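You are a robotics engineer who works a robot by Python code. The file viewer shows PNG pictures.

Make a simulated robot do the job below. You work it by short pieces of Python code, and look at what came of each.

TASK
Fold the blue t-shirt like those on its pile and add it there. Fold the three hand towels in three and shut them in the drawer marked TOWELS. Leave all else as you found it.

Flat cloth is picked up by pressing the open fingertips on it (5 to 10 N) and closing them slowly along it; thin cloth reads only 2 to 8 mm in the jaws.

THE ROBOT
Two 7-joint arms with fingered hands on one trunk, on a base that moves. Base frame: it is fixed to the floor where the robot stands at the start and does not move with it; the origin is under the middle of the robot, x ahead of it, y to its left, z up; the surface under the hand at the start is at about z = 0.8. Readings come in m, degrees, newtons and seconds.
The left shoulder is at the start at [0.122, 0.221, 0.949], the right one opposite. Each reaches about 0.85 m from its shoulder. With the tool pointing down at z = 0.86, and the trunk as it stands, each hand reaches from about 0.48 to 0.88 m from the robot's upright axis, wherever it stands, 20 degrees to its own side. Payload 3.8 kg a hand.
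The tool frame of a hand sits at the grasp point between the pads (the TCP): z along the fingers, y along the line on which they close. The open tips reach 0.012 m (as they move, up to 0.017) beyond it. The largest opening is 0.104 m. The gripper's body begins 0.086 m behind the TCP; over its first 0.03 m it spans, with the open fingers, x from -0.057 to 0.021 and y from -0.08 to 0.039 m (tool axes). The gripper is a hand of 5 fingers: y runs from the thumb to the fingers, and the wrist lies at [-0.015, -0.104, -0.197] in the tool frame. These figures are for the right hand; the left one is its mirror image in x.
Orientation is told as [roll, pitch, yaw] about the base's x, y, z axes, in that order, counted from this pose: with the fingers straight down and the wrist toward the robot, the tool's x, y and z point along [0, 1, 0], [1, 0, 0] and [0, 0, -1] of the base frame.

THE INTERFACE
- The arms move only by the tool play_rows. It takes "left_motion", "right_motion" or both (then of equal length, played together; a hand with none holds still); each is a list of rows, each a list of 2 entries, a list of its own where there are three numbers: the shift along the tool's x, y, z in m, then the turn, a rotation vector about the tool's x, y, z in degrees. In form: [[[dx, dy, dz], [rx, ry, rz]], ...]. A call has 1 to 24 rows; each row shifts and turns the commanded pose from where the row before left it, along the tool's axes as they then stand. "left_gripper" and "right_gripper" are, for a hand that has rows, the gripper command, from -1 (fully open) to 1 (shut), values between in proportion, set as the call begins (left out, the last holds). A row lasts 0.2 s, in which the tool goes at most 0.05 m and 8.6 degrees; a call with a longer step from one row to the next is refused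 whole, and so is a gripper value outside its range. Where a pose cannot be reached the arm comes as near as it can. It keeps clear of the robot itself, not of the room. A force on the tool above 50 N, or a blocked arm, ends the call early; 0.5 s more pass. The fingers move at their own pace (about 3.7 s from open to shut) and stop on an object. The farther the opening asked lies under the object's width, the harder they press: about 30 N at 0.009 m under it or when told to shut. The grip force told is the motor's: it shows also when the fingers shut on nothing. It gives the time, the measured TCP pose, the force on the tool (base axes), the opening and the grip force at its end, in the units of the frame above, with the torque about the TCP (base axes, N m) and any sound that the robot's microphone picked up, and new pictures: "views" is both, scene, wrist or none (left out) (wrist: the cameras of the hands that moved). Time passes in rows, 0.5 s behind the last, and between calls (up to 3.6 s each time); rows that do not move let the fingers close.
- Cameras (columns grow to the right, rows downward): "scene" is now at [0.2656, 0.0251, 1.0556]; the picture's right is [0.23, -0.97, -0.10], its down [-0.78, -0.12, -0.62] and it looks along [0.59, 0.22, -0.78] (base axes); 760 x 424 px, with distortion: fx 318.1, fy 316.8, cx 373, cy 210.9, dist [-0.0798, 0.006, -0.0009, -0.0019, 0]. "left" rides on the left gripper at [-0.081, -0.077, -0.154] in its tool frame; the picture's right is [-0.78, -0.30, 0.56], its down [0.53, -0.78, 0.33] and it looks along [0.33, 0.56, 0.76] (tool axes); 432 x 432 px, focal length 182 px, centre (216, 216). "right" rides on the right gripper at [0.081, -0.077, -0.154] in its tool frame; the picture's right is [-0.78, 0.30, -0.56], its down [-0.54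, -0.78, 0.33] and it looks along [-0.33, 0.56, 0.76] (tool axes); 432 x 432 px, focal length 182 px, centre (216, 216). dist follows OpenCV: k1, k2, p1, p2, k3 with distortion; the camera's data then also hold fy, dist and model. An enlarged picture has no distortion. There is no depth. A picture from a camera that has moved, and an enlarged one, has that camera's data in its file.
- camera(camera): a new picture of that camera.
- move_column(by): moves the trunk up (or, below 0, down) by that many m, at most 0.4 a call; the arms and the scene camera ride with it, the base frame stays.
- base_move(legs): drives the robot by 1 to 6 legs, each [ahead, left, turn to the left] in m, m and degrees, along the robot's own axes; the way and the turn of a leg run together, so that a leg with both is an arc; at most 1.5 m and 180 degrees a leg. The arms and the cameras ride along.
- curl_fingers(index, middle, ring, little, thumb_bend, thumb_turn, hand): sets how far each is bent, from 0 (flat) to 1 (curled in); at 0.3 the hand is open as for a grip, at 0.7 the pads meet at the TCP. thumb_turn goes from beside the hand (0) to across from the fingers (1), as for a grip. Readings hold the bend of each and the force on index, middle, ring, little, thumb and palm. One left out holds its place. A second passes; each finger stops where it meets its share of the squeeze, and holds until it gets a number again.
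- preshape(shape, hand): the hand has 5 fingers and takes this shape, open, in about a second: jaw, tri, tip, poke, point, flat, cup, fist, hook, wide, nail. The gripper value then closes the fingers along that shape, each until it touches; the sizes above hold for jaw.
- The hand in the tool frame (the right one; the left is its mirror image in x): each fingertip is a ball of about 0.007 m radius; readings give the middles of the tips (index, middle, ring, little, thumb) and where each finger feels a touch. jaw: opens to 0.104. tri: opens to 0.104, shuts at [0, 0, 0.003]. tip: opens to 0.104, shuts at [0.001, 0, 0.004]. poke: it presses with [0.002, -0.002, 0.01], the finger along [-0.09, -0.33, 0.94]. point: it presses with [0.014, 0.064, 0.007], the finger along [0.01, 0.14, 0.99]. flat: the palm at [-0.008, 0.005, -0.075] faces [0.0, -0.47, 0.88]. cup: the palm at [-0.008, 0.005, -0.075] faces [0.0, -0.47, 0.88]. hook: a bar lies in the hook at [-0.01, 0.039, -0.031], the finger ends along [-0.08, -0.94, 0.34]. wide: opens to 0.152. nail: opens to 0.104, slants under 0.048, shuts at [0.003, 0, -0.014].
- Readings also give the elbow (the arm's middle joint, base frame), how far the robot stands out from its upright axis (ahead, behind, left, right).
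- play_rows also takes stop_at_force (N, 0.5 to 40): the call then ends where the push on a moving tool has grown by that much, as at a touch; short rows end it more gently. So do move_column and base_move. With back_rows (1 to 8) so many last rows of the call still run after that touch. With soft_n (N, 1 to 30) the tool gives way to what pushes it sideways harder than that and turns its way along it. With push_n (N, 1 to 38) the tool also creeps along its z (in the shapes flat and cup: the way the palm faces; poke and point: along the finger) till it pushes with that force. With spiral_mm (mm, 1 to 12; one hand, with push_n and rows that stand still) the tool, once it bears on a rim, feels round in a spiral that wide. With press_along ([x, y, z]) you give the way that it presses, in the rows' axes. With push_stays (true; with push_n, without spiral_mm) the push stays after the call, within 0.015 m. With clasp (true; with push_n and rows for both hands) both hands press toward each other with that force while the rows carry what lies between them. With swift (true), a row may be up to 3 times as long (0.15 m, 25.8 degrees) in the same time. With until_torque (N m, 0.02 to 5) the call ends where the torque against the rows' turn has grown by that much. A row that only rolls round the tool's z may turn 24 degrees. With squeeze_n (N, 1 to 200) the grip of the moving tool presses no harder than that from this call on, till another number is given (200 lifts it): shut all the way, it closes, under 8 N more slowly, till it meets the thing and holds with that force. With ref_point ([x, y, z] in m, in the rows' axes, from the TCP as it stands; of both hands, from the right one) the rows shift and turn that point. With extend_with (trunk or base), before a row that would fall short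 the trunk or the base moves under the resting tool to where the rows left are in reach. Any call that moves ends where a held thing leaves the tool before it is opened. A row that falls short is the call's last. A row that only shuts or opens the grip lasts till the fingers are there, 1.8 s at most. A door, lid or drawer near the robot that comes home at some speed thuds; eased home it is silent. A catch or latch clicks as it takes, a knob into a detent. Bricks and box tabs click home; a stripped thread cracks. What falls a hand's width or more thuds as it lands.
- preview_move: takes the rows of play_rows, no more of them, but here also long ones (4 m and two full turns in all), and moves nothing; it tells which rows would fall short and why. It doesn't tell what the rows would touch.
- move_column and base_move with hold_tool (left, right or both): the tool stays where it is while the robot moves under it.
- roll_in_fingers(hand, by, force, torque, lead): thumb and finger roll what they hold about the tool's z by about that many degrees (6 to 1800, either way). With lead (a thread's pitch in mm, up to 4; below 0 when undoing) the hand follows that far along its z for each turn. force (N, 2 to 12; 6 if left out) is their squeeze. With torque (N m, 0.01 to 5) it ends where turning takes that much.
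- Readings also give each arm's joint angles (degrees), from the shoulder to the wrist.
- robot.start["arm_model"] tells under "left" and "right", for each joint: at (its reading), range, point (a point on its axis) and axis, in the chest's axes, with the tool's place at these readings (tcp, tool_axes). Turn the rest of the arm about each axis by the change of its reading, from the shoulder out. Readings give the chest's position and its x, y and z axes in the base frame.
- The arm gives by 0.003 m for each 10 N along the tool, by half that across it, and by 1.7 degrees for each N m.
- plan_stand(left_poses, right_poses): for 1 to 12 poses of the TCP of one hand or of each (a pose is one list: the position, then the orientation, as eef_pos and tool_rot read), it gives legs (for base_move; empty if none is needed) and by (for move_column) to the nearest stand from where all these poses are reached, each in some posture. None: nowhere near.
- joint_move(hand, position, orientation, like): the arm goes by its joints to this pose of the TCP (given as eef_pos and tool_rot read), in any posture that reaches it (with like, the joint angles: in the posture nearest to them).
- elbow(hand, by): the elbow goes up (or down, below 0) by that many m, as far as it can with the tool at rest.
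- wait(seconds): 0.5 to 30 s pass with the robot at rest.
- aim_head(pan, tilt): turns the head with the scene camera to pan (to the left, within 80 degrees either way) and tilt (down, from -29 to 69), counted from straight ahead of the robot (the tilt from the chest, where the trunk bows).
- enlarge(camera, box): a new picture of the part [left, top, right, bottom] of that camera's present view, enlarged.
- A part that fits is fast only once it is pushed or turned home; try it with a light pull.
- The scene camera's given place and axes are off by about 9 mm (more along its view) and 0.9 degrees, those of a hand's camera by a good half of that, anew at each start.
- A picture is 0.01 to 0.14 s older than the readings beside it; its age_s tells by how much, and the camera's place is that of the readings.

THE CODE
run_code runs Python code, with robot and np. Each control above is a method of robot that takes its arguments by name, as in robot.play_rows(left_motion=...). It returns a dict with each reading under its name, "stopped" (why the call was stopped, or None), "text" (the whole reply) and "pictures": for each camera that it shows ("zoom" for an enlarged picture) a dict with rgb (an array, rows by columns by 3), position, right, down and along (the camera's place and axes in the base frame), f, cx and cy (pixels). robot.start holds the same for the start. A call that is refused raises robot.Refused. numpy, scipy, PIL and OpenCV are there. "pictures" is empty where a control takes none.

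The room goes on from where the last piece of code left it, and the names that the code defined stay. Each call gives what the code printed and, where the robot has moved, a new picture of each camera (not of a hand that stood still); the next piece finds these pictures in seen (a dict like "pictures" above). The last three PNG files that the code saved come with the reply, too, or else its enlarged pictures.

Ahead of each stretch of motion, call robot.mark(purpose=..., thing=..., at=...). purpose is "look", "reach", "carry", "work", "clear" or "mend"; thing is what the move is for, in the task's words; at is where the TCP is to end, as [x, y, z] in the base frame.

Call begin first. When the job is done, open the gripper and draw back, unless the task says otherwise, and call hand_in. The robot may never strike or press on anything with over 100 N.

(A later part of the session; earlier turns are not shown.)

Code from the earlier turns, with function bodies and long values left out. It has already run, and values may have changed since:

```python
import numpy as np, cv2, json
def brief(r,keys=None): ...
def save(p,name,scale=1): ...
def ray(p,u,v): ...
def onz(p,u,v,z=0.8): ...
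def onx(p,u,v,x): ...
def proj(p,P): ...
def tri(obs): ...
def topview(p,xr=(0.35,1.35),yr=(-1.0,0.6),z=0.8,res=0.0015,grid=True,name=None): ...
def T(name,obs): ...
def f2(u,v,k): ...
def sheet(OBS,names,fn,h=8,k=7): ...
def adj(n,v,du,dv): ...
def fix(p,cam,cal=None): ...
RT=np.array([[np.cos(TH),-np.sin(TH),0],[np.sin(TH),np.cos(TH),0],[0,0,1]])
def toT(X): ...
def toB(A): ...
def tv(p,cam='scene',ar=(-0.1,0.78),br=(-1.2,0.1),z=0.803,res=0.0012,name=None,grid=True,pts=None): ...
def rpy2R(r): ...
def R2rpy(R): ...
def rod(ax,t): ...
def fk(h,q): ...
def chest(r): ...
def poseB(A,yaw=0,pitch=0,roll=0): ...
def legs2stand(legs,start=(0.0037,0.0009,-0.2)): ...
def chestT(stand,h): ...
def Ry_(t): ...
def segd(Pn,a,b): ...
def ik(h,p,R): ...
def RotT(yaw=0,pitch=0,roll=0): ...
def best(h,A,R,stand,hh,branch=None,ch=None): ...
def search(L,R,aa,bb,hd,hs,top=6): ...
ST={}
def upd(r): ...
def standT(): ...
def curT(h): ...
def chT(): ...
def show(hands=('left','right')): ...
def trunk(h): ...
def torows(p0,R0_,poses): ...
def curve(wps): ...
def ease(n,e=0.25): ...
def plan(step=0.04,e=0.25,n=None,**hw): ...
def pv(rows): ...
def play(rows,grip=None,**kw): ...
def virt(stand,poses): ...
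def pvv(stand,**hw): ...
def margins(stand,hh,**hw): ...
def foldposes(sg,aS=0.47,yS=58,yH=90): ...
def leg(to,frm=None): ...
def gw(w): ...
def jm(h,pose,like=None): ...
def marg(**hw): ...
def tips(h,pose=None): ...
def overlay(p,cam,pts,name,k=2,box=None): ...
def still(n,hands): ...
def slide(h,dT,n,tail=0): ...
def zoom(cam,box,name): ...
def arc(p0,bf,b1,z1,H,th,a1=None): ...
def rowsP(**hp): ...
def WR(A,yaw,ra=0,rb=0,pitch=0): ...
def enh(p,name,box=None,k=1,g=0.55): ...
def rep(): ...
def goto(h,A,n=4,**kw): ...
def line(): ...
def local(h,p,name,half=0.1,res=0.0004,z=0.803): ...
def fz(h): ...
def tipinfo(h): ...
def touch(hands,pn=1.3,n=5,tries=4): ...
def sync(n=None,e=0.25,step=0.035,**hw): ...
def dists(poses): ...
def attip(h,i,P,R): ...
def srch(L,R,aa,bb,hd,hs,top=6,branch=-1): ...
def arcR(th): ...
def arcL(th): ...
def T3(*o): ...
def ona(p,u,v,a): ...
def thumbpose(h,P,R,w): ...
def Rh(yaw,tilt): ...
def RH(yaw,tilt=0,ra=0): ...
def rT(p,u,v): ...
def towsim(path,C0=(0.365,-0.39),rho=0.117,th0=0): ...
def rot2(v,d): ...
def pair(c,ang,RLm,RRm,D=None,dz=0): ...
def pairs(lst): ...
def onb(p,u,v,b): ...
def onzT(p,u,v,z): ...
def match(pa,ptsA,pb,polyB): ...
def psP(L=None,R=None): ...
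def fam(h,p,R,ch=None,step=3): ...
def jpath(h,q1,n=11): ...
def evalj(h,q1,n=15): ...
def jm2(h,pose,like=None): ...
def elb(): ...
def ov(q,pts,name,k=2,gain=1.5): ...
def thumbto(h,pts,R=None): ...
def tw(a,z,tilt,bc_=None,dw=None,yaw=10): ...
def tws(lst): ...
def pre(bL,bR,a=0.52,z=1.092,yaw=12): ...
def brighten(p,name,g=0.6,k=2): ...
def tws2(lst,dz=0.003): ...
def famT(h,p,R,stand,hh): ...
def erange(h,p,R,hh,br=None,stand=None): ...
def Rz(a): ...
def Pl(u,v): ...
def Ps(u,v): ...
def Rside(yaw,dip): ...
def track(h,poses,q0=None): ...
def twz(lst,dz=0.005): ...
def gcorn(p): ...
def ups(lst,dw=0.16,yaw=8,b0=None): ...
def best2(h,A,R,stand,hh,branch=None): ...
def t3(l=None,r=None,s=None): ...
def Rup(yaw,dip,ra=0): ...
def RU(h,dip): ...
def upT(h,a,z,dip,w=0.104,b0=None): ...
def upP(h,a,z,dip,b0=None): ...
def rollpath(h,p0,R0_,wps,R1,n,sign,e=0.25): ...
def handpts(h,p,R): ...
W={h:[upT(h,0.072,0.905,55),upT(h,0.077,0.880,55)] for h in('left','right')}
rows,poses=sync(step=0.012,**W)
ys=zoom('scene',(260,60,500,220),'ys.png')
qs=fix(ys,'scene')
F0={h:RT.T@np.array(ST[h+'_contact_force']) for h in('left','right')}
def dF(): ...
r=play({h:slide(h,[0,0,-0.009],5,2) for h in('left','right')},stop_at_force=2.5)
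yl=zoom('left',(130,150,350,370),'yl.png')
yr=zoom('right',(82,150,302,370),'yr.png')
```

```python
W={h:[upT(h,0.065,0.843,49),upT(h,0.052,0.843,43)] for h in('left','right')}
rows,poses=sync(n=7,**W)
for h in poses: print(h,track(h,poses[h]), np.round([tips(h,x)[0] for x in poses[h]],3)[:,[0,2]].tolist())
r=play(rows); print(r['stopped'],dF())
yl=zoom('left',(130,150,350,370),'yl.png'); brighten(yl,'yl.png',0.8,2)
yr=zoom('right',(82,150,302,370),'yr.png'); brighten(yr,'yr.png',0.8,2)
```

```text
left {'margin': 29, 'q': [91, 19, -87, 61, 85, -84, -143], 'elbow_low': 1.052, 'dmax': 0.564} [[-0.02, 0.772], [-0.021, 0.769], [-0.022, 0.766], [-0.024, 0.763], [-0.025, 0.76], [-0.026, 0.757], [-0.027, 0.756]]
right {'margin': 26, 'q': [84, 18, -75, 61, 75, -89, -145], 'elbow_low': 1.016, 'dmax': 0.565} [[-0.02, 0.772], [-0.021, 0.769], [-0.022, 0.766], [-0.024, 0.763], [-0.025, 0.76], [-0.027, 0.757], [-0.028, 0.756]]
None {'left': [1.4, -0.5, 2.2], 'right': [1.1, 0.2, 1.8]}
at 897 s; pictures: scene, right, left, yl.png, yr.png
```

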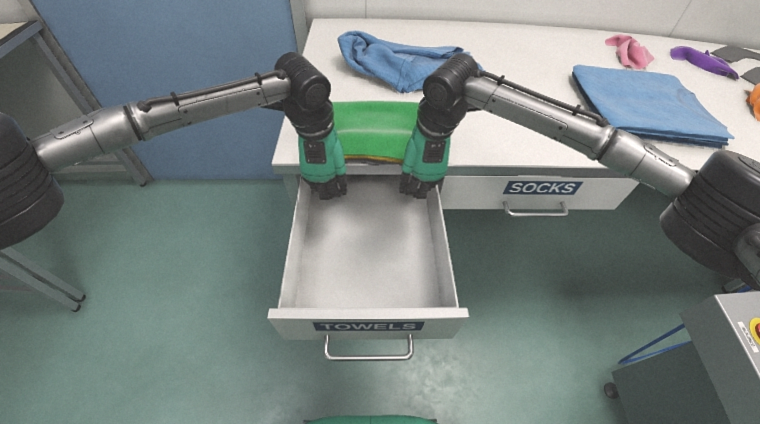

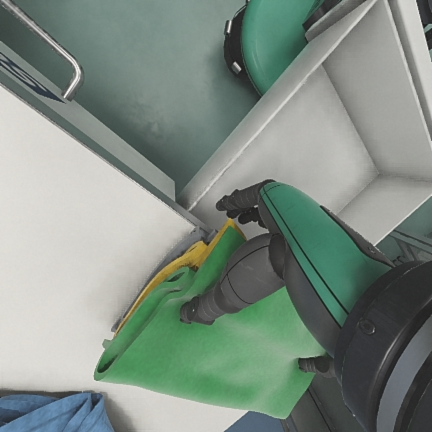

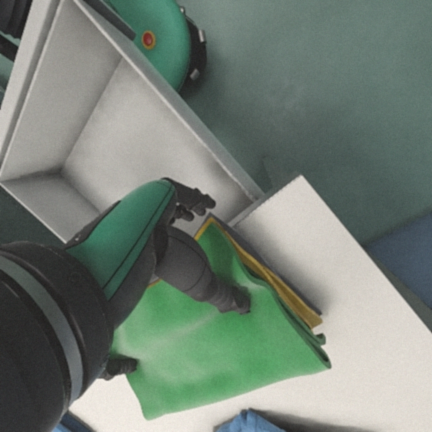

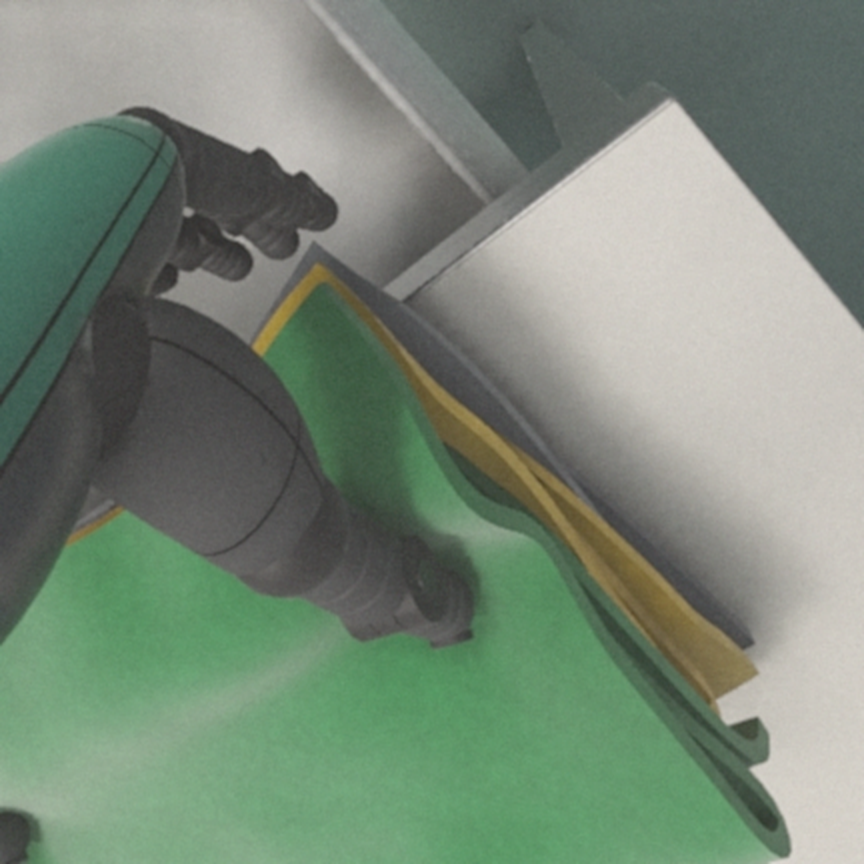

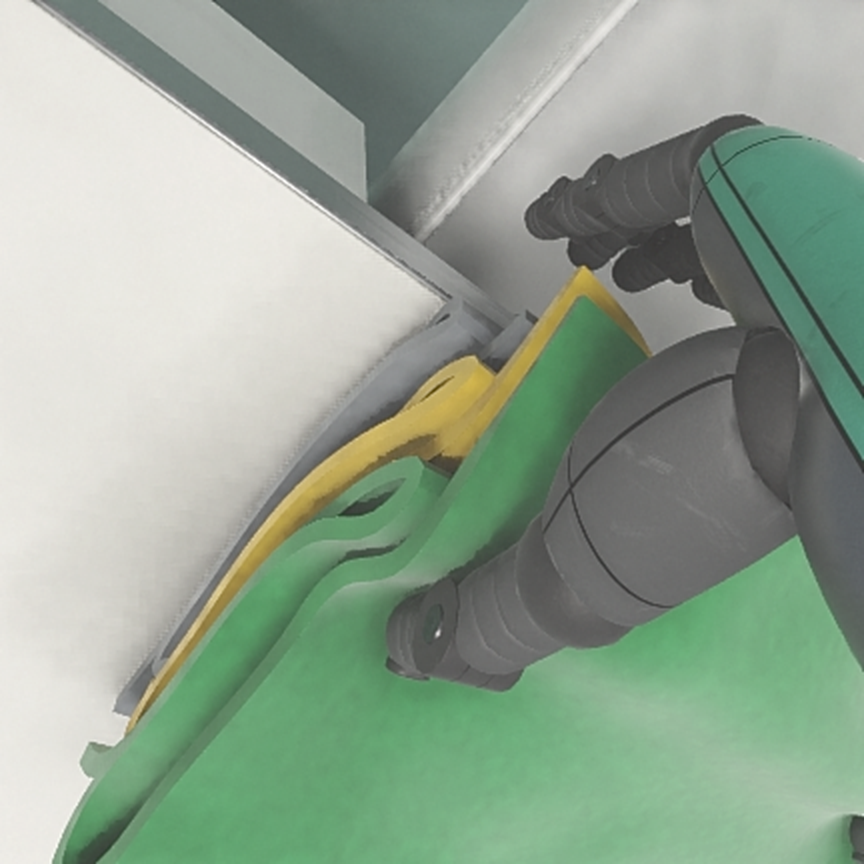

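```python
W={h:[upT(h,0.032,0.843,32),upT(h,0.013,0.843,22)] for h in('left','right')}
rows,poses=sync(n=10,**W)
for h in poses: print(h,track(h,poses[h]), np.round([tips(h,x)[0] for x in poses[h]],3)[:,[0,2]].tolist())
r=play(rows); print(r['stopped'],dF()); show()
yl=zoom('left',(130,150,350,370),'yl.png'); brighten(yl,'yl.png',0.8,2)
yr=zoom('right',(82,150,302,370),'yr.png'); brighten(yr,'yr.png',0.8,2)
ys=zoom('scene',(260,80,500,240),'ys.png'); brighten(ys,'ys.png',0.8,1.5)
```

```text
left {'margin': 40, 'q': [87, 29, -88, 81, 73, -75, -131], 'elbow_low': 1.025, 'dmax': 0.51} [[-0.028, 0.755], [-0.028, 0.753], [-0.028, 0.749], [-0.029, 0.746], [-0.029, 0.743], [-0.03, 0.74], [-0.03, 0.738], [-0.03, 0.736], [-0.03, 0.734], [-0.03, 0.733]]
right {'margin': 36, 'q': [81, 29, -79, 82, 66, -79, -132], 'elbow_low': 0.997, 'dmax': 0.507} [[-0.028, 0.754], [-0.029, 0.752], [-0.029, 0.749], [-0.029, 0.746], [-0.03, 0.743], [-0.03, 0.74], [-0.03, 0.738], [-0.03, 0.735], [-0.03, 0.734], [-0.03, 0.733]]
None {'left': [1.4, -0.3, 3.2], 'right': [-0.1, 0.3, 1.9]}
stopped: None | t 901.4 | stand [-0.613 -0.195 -0.2  ] trunk [-0.193, 0.264]
left: p [-0.0115 -0.1074  0.7886] rpy [   8.    68.2 -177.7] F [1.9 0.5 3.4] w 0.0942 grip 0.0 ff [0.0, 0.0, 0.0, 0.0, 0.0, 0.1] elbow [-0.31  0.18  1.04] q [85, 37, -96, 101, 45, -62, -107]
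right: p [-0.0117 -0.2865  0.7884] rpy [ -7.8  67.5 177.8] F [-0.9  0.4  2.5] w 0.0948 grip 0.1 ff [0.0, 0.0, 0.1, 0.0, 0.0, 0.0] elbow [-0.33 -0.57  1.  ] q [74, 37, -84, 101, 41, -67, -115]
at 904 s; pictures: scene, right, left, yl.png, yr.png, ys.png
```

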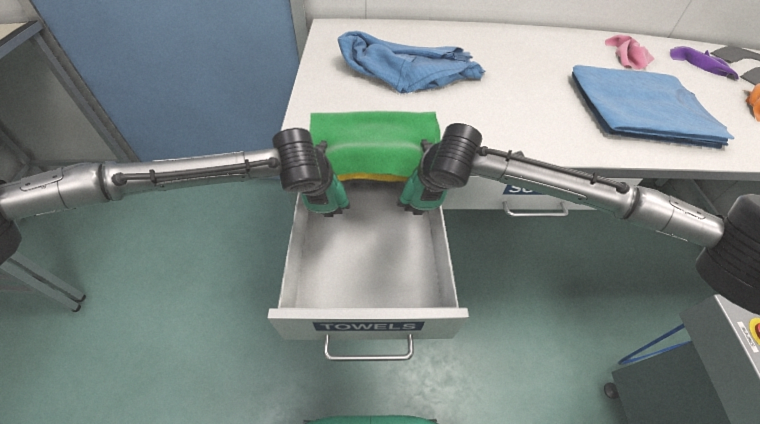

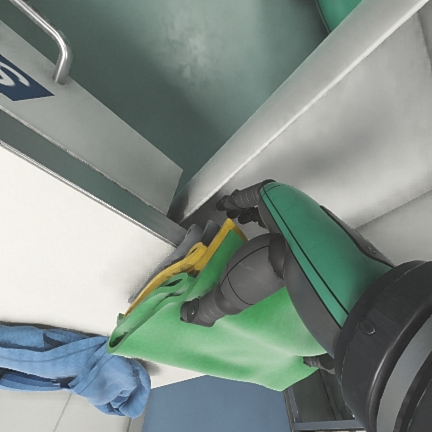

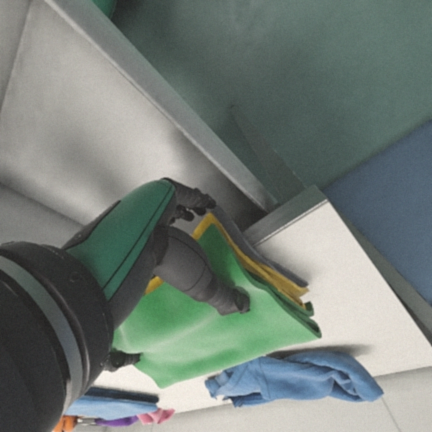

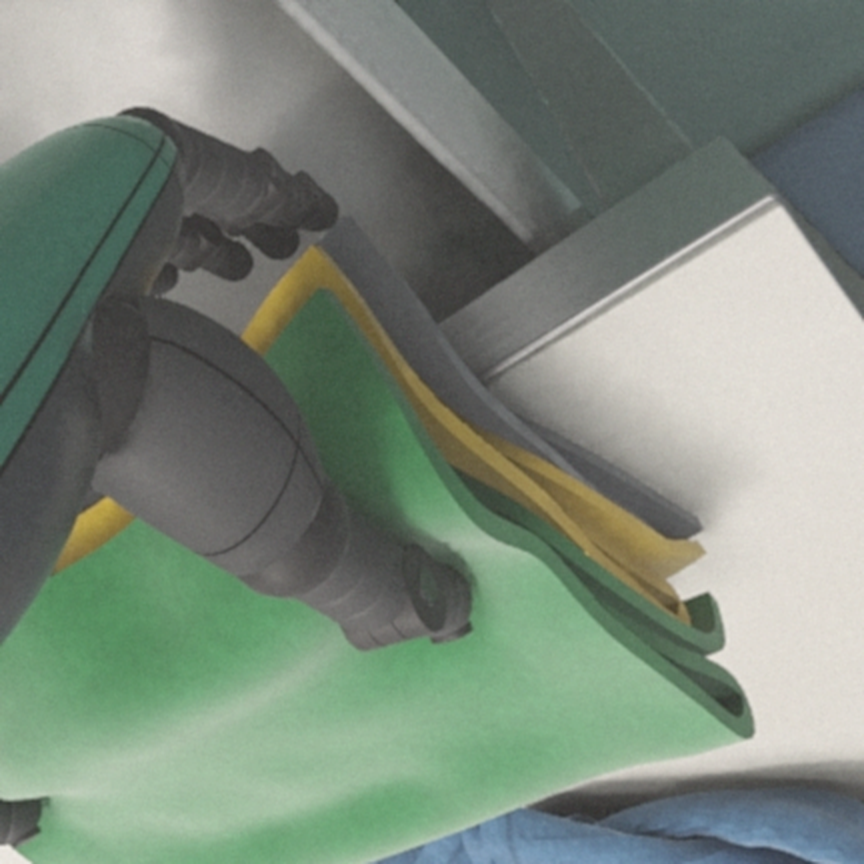

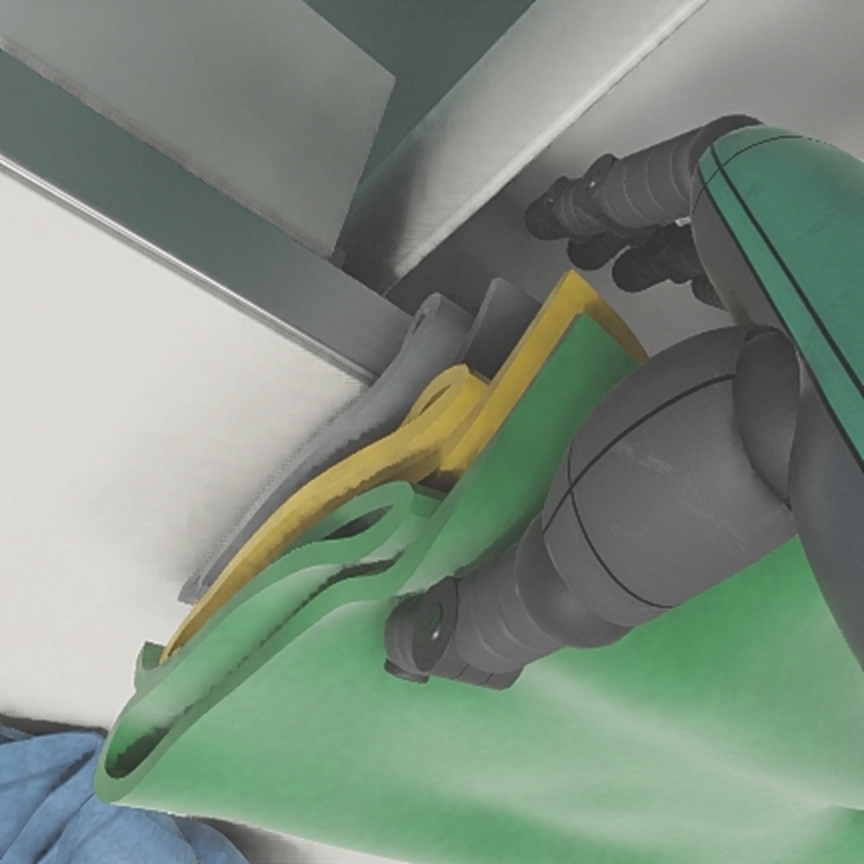

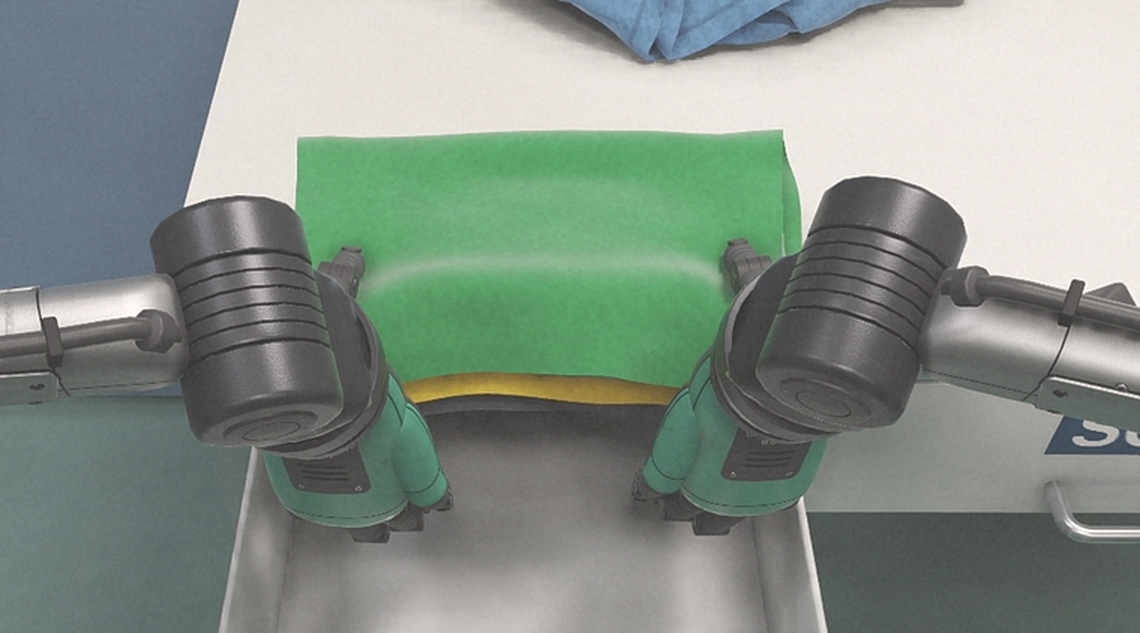

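```python
ql=fix(yl,'left'); qr=fix(yr,'right'); qs=fix(ys,'scene')
print('table edge R',onzT(qr,370/2,382/2,0.8),'L',onzT(ql,490/2,378/2,0.8))
for nme,uv in [('grey fold',(430,295)),('grey edge',(497,280)),('yellow fold',(455,367)),('yellow edge',(570,272)),('green fold',(400,483)),('green edge',(585,315)),('green far',(98,790)),('grey tail',(182,598))]:
    print(nme,onb(qr,uv[0]/2,uv[1]/2,-0.322))
for nme,uv in [('grey edge',(347,213)),('yellow edge',(318,245)),('green edge',(325,288)),('green far',(750,737)),('tail',(703,530))]:
    print('L',nme,onb(ql,uv[0]/2,uv[1]/2,-0.078))
for h in('left','right'): print(np.round(tips(h),3).tolist())
```

```text
table edge R [ 0.001 -0.318  0.8  ] L [ 0.01  -0.082  0.8  ]
grey fold [-0.0238 -0.322   0.7917]
grey edge [-0.0474 -0.322   0.806 ]
yellow fold [-0.037  -0.322   0.8224]
yellow edge [-0.0668 -0.322   0.82  ]
green fold [-0.0251 -0.322   0.8418]
green edge [-0.0695 -0.322   0.8327]
green far [ 0.0672 -0.322   0.8699]
grey tail [ 0.0622 -0.322   0.8326]
L grey edge [-0.0448 -0.078   0.7867]
L yellow edge [-0.0543 -0.078   0.8074]
L green edge [-0.0526 -0.078   0.8191]
L green far [ 0.0793 -0.078   0.8656]
L tail [ 0.1168 -0.078   0.8006]
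[[-0.03, -0.103, 0.733], [-0.031, -0.12, 0.733], [-0.036, -0.136, 0.734], [-0.054, -0.149, 0.745], [0.011, -0.106, 0.842]]
[[-0.031, -0.292, 0.733], [-0.033, -0.275, 0.734], [-0.036, -0.258, 0.735], [-0.054, -0.245, 0.745], [0.012, -0.287, 0.843]]
at 904 s; pictures: none, as the robot has not moved
```

```python
n=11; poses={}
for h in('left','right'):
    ps_=[]
    for i in range(1,n+1):
        t=i/n; w=0.104+(0.036-0.104)*min(1,i/10.5)
        ps_.append(upT(h,0.013-0.012*t,0.8435,22-7*t,w=w))
    poses[h]=ps_
rows=rowsP(**poses)
for h in poses: print(h,track(h,poses[h]),poses[h][-1][0].round(4))
robot.mark(purpose='reach',thing='stack of three hand towels',at=list(toB(poses['right'][-1][0])))
r=play(rows,grip={'left':gw(0.034),'right':gw(0.034)},squeeze_n=9); print(r['stopped'],dF()); show()
for h in('left','right'): print(np.round(tips(h),3).tolist())
yl=zoom('left',(130,150,350,370),'yl.png'); brighten(yl,'yl.png',0.8,2)
yr=zoom('right',(82,150,302,370),'yr.png'); brighten(yr,'yr.png',0.8,2)
```

```text
left {'margin': 38, 'q': [86, 39, -96, 106, 37, -62, -102], 'elbow_low': 1.04, 'dmax': 0.44} [-0.008  -0.1075  0.8195]
right {'margin': 38, 'q': [73, 39, -81, 106, 33, -67, -111], 'elbow_low': 0.998, 'dmax': 0.44} [-0.008  -0.2865  0.8195]
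None {'left': [1.8, -0.4, 1.6], 'right': [-2.2, -0.3, 0.3]}
stopped: None | t 907.9 | stand [-0.613 -0.195 -0.2  ] trunk [-0.193, 0.264]
left: p [-0.0084 -0.1079  0.8191] rpy [  12.2   74.7 -173.1] F [2.3 0.4 1.8] w 0.0347 grip 0.1 ff [0.0, 0.1, 0.0, 0.0, 0.0, 0.0] elbow [-0.31  0.19  1.04] q [85, 39, -96, 106, 37, -63, -102]
right: p [-0.0075 -0.2867  0.8184] rpy [-12.7  75.3 172.5] F [-2.9 -0.3  0.9] w 0.0369 grip 0.1 ff [1.5, 0.0, 0.0, 0.1, 0.0, 0.0] elbow [-0.33 -0.58  1.01] q [74, 40, -83, 106, 33, -66, -109]
[[-0.01, -0.103, 0.793], [-0.012, -0.119, 0.795], [-0.017, -0.138, 0.797], [-0.03, -0.15, 0.799], [0.002, -0.107, 0.843]]
[[-0.01, -0.292, 0.792], [-0.011, -0.274, 0.793], [-0.016, -0.258, 0.796], [-0.03, -0.245, 0.799], [0.002, -0.287, 0.842]]
at 908 s; pictures: scene, right, left, yl.png, yr.png
```

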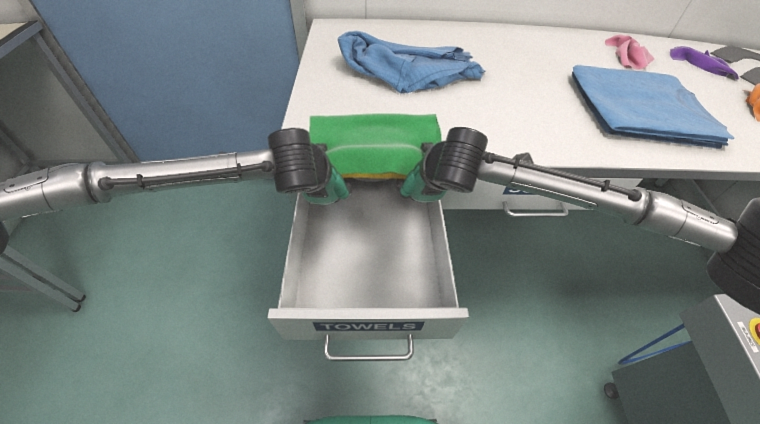

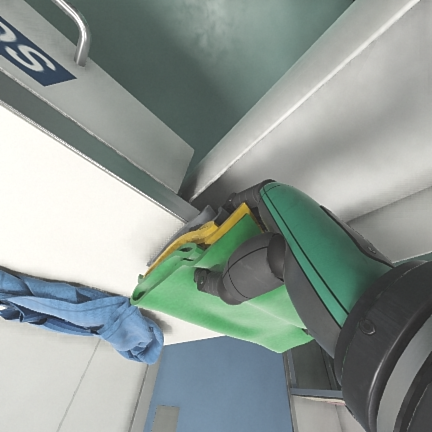

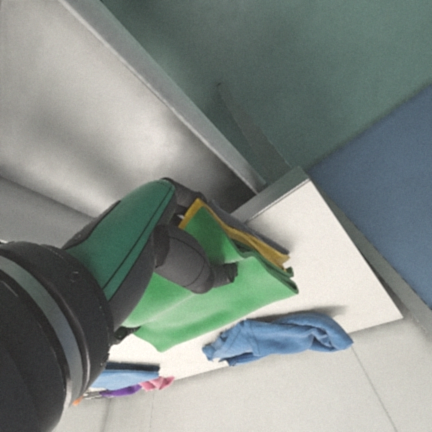

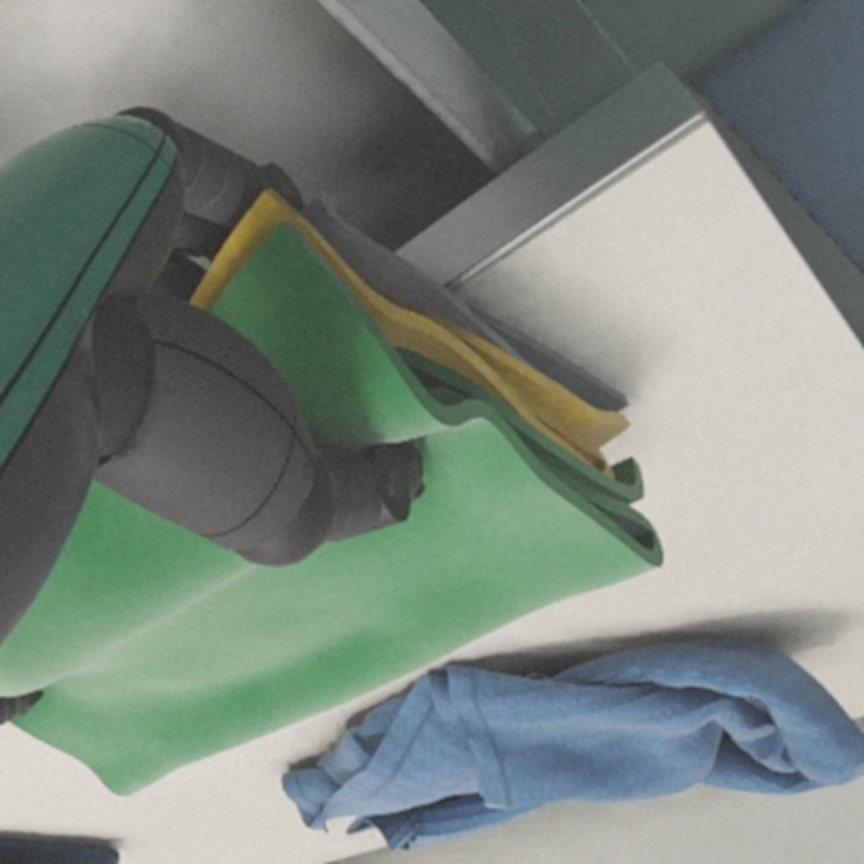

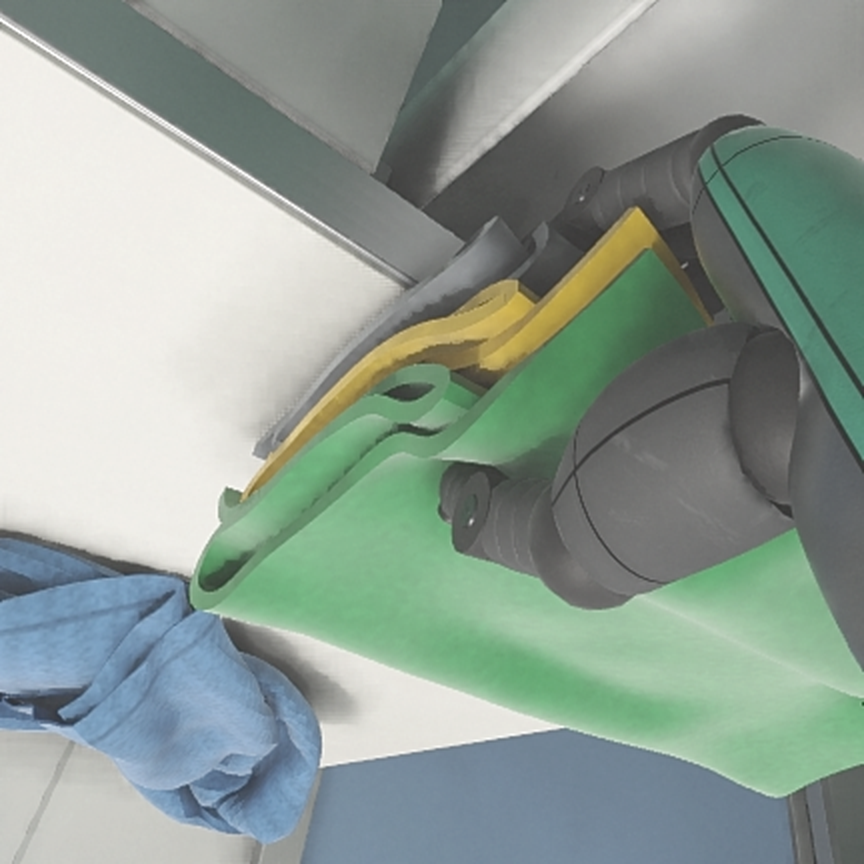

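```python
ql=fix(yl,'left'); qr=fix(yr,'right')
print('table edge R',onzT(qr,415/2,285/2,0.8),'L',onzT(ql,448/2,287/2,0.8))
for nme,uv in [('grey fold',(495,220)),('grey edge',(545,225)),('yellow fold',(517,285)),('yellow edge',(637,210)),('green fold',(447,378)),('green edge',(648,250)),('green far',(193,595)),('grey tail',(255,452))]:
    print(nme,onb(qr,uv[0]/2,uv[1]/2,-0.321),onb(qr,uv[0]/2,uv[1]/2,-0.315))
for nme,uv in [('grey edge',(318,197)),('yellow edge',(268,190)),('green edge',(283,220)),('green fold',(398,350)),('green far',(660,562)),('tail',(625,405))]:
    print('L',nme,onb(ql,uv[0]/2,uv[1]/2,-0.078))
ov(qr,list(tips('right'))+list(tips('left')[4:]),'yr.png',2,1.1); ov(ql,list(tips('left'))+list(tips('right')[4:]),'yl.png',2,1.1)
ys=zoom('scene',(290,100,470,210),'ys.png'); brighten(ys,'ys.png',0.8,1.5)
```

```text
table edge R [-0.    -0.317  0.8  ] L [ 0.009 -0.085  0.8  ]
grey fold [-0.0396 -0.321   0.807 ] [-0.0304 -0.315   0.7951]
grey edge [-0.0577 -0.321   0.822 ] [-0.0503 -0.315   0.8116]
yellow fold [-0.0514 -0.321   0.8344] [-0.0434 -0.315   0.8253]
yellow edge [-0.0812 -0.321   0.8357] [-0.0762 -0.315   0.8266]
green fold [-0.0336 -0.321   0.8479] [-0.0238 -0.315   0.8401]
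green edge [-0.0833 -0.321   0.8466] [-0.0784 -0.315   0.8387]
green far [ 0.0613 -0.321   0.8695] [ 0.0806 -0.315   0.8639]
grey tail [ 0.0587 -0.321   0.8312] [ 0.0776 -0.315   0.8218]
L grey edge [-0.0519 -0.078   0.8166]
L yellow edge [-0.0669 -0.078   0.827 ]
L green edge [-0.0632 -0.078   0.8331]
L green fold [-0.0329 -0.078   0.8492]
L green far [ 0.0686 -0.078   0.8668]
L tail [ 0.1014 -0.078   0.804 ]
at 908 s; pictures: yr.png, yl.png, ys.png
```

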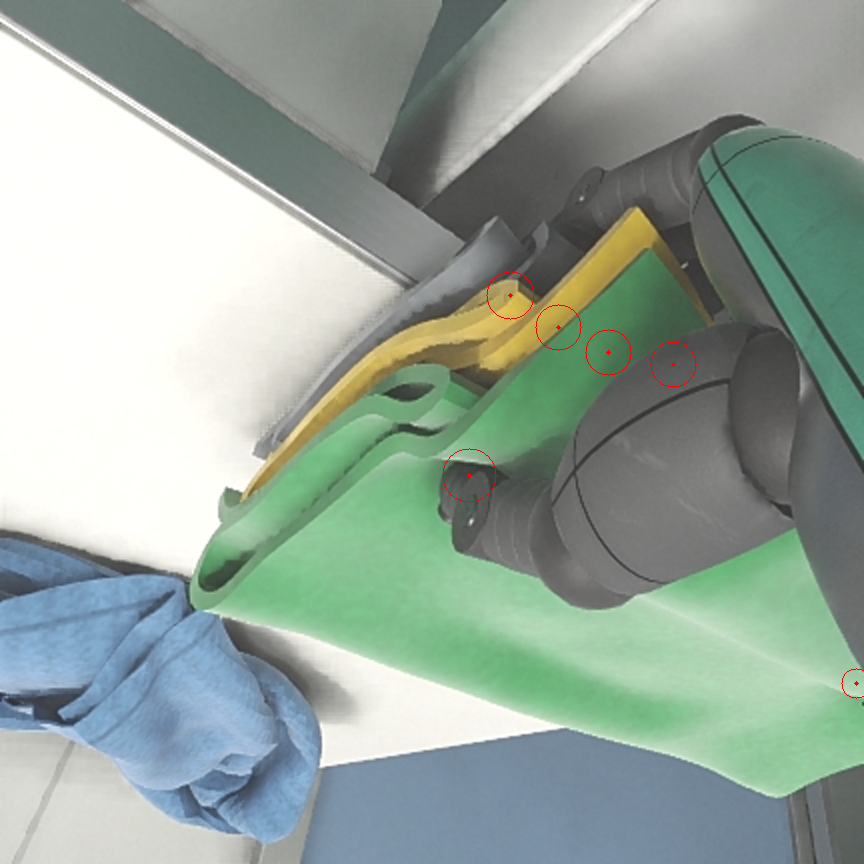

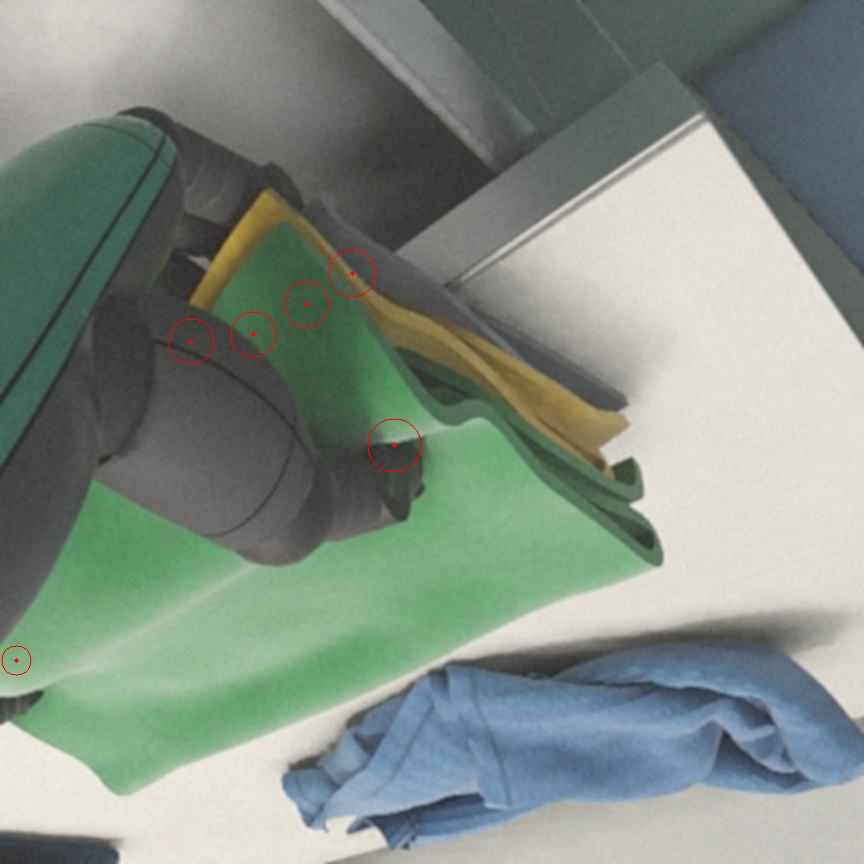

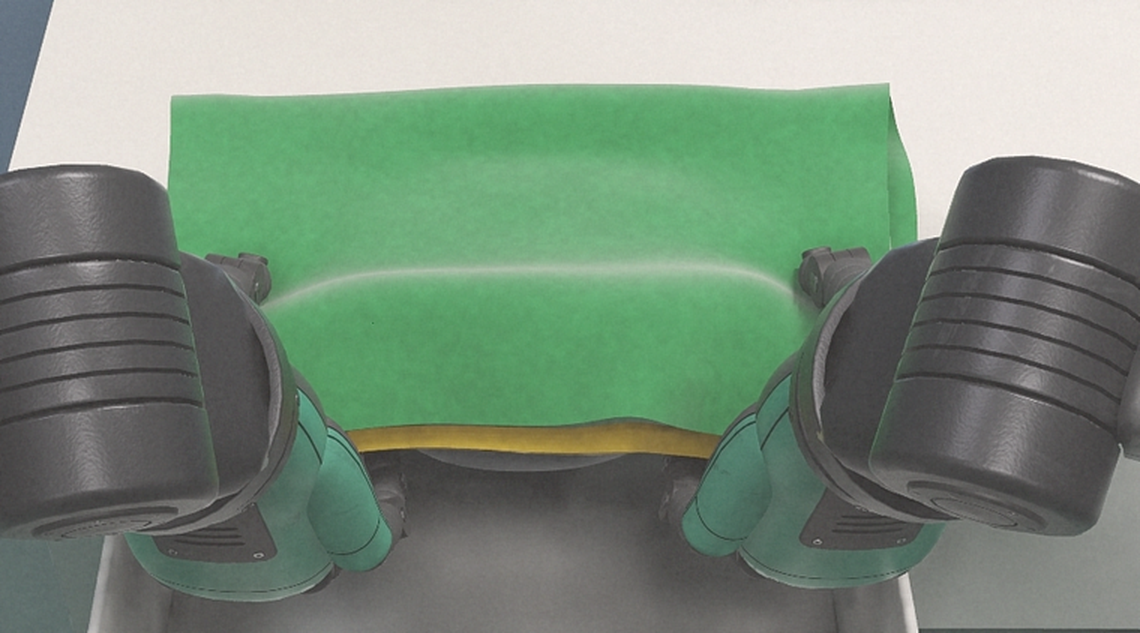

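```python
r=play({h:slide(h,[-0.004,0,0.001],3,3) for h in('left','right')},grip={'left':gw(0.021),'right':gw(0.021)},squeeze_n=9); print(r['stopped'],dF()); show()
yl=zoom('left',(130,150,350,370),'yl.png'); brighten(yl,'yl.png',0.8,2)
yr=zoom('right',(82,150,302,370),'yr.png'); brighten(yr,'yr.png',0.8,2)
```

```text
None {'left': [1.6, -2.1, 0.7], 'right': [-0.4, 1.6, 0.1]}
stopped: None | t 909.6 | stand [-0.613 -0.195 -0.2  ] trunk [-0.193, 0.264]
left: p [-0.0122 -0.1079  0.8202] rpy [  12.    74.6 -173.3] F [ 2.2 -1.3  0.9] w 0.0261 grip 9.1 ff [0.0, 0.0, 0.0, 0.0, 0.1, 0.0] elbow [-0.32  0.19  1.04] q [85, 40, -96, 107, 37, -63, -102]
right: p [-0.0108 -0.2869  0.8191] rpy [-12.6  75.3 172.6] F [-1.1  1.6  0.7] w 0.0252 grip 0.1 ff [0.1, 0.0, 0.0, 0.0, 0.1, 0.1] elbow [-0.33 -0.58  1.01] q [74, 40, -83, 107, 33, -67, -109]
at 911 s; pictures: scene, right, left, yl.png, yr.png
```

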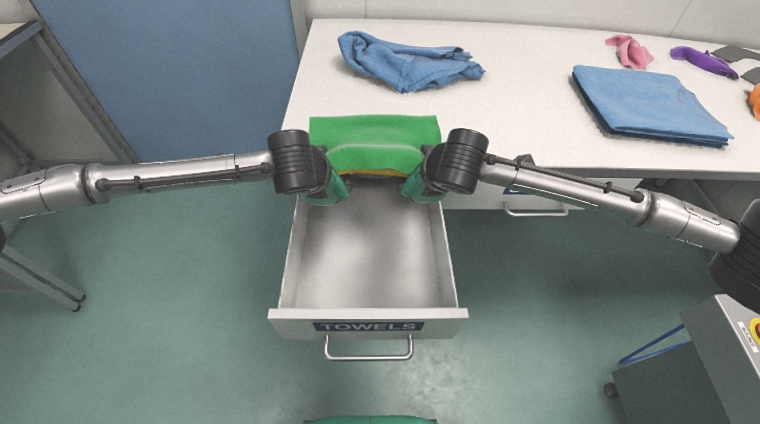

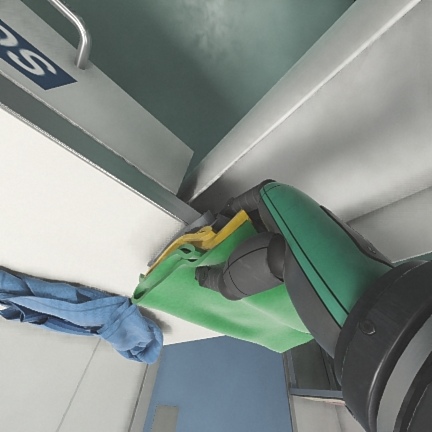

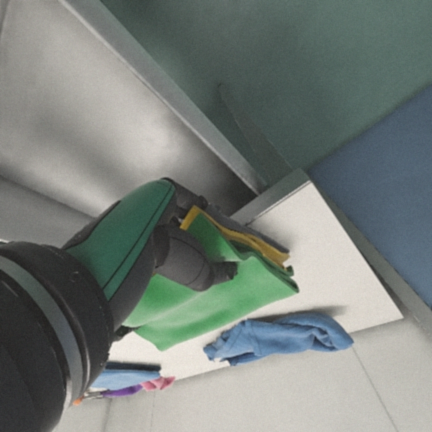

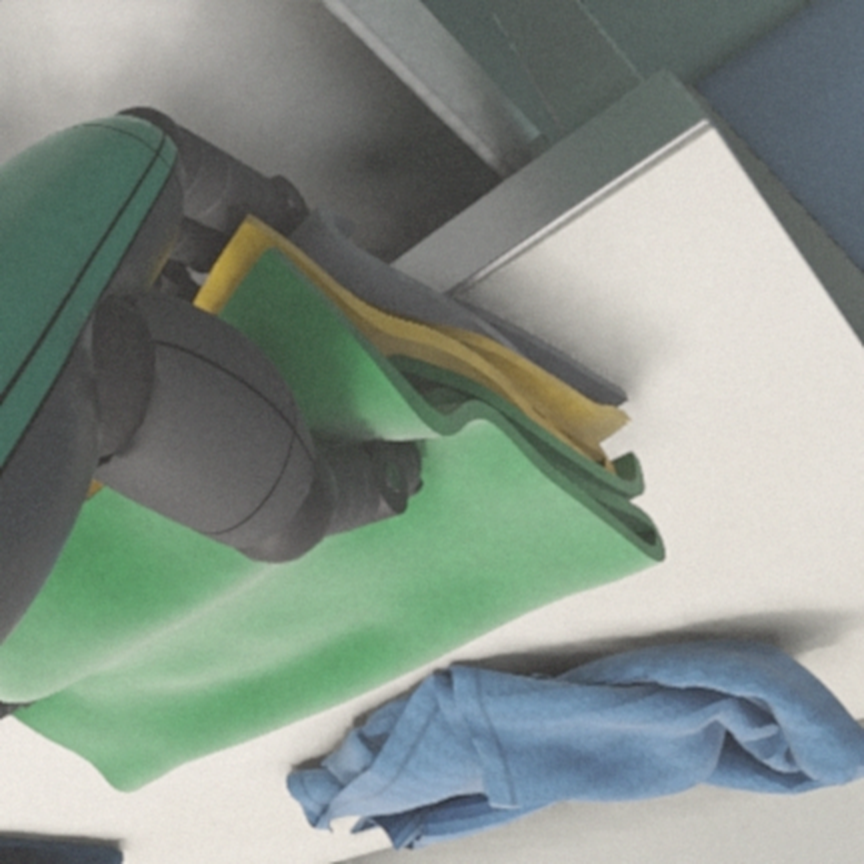

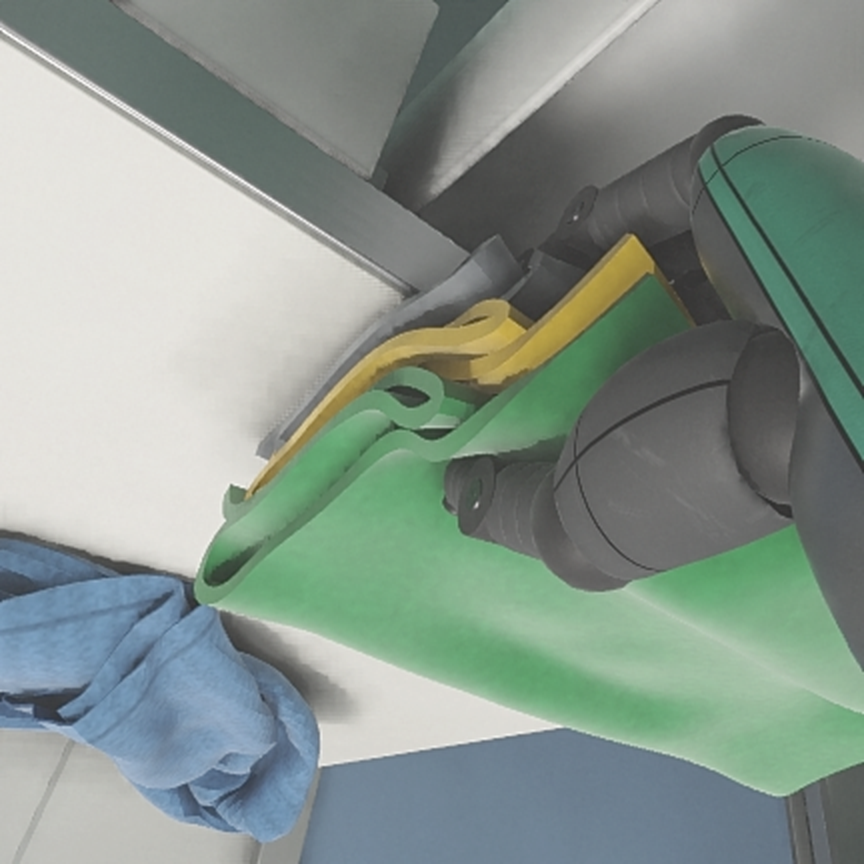

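```python
DU=0.178
W={h:[upP(h,-0.016,0.835,8),upP(h,-0.03,0.865,-2,b0=-0.194)] for h in('left','right')}
rows,poses=sync(step=0.008,**W)
for h in poses: print(h,track(h,poses[h]))
robot.mark(purpose='carry',thing='stack of three hand towels',at=list(toB(np.array([-0.16,-0.188,0.70]))))
r=play(rows); print(r['stopped'],dF()); show()
yl=zoom('left',(130,130,350,350),'yl.png'); brighten(yl,'yl.png',0.8,2)
yr=zoom('right',(82,130,302,350),'yr.png'); brighten(yr,'yr.png',0.8,2)
```

```text
left {'margin': 26, 'q': [84, 44, -99, 118, 12, -67, -87], 'elbow_low': 1.041, 'dmax': 0.415}
right {'margin': 27, 'q': [69, 43, -83, 117, 9, -68, -98], 'elbow_low': 0.994, 'dmax': 0.415}
None {'left': [1.8, -2.9, 0.5], 'right': [-0.5, 2.0, -1.7]}
stopped: None | t 912.7 | stand [-0.613 -0.195 -0.2  ] trunk [-0.193, 0.264]
left: p [-0.0297 -0.1051  0.8644] rpy [128.4  86.3 -56.4] F [ 2.4 -2.1  0.7] w 0.0227 grip 0.0 ff [0.0, 0.0, 0.0, 0.0, 0.1, 0.1] elbow [-0.33  0.21  1.03] q [82, 44, -97, 118, 12, -67, -89]
right: p [-0.0303 -0.2833  0.8648] rpy [-122.9   86.8   62.4] F [-1.2  2.  -1.1] w 0.0207 grip 0.0 ff [0.0, 0.0, 0.0, 0.0, 0.0, 0.0] elbow [-0.35 -0.6   1.  ] q [71, 44, -84, 117, 10, -68, -98]
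at 913 s; pictures: scene, right, left, yl.png, yr.png
```

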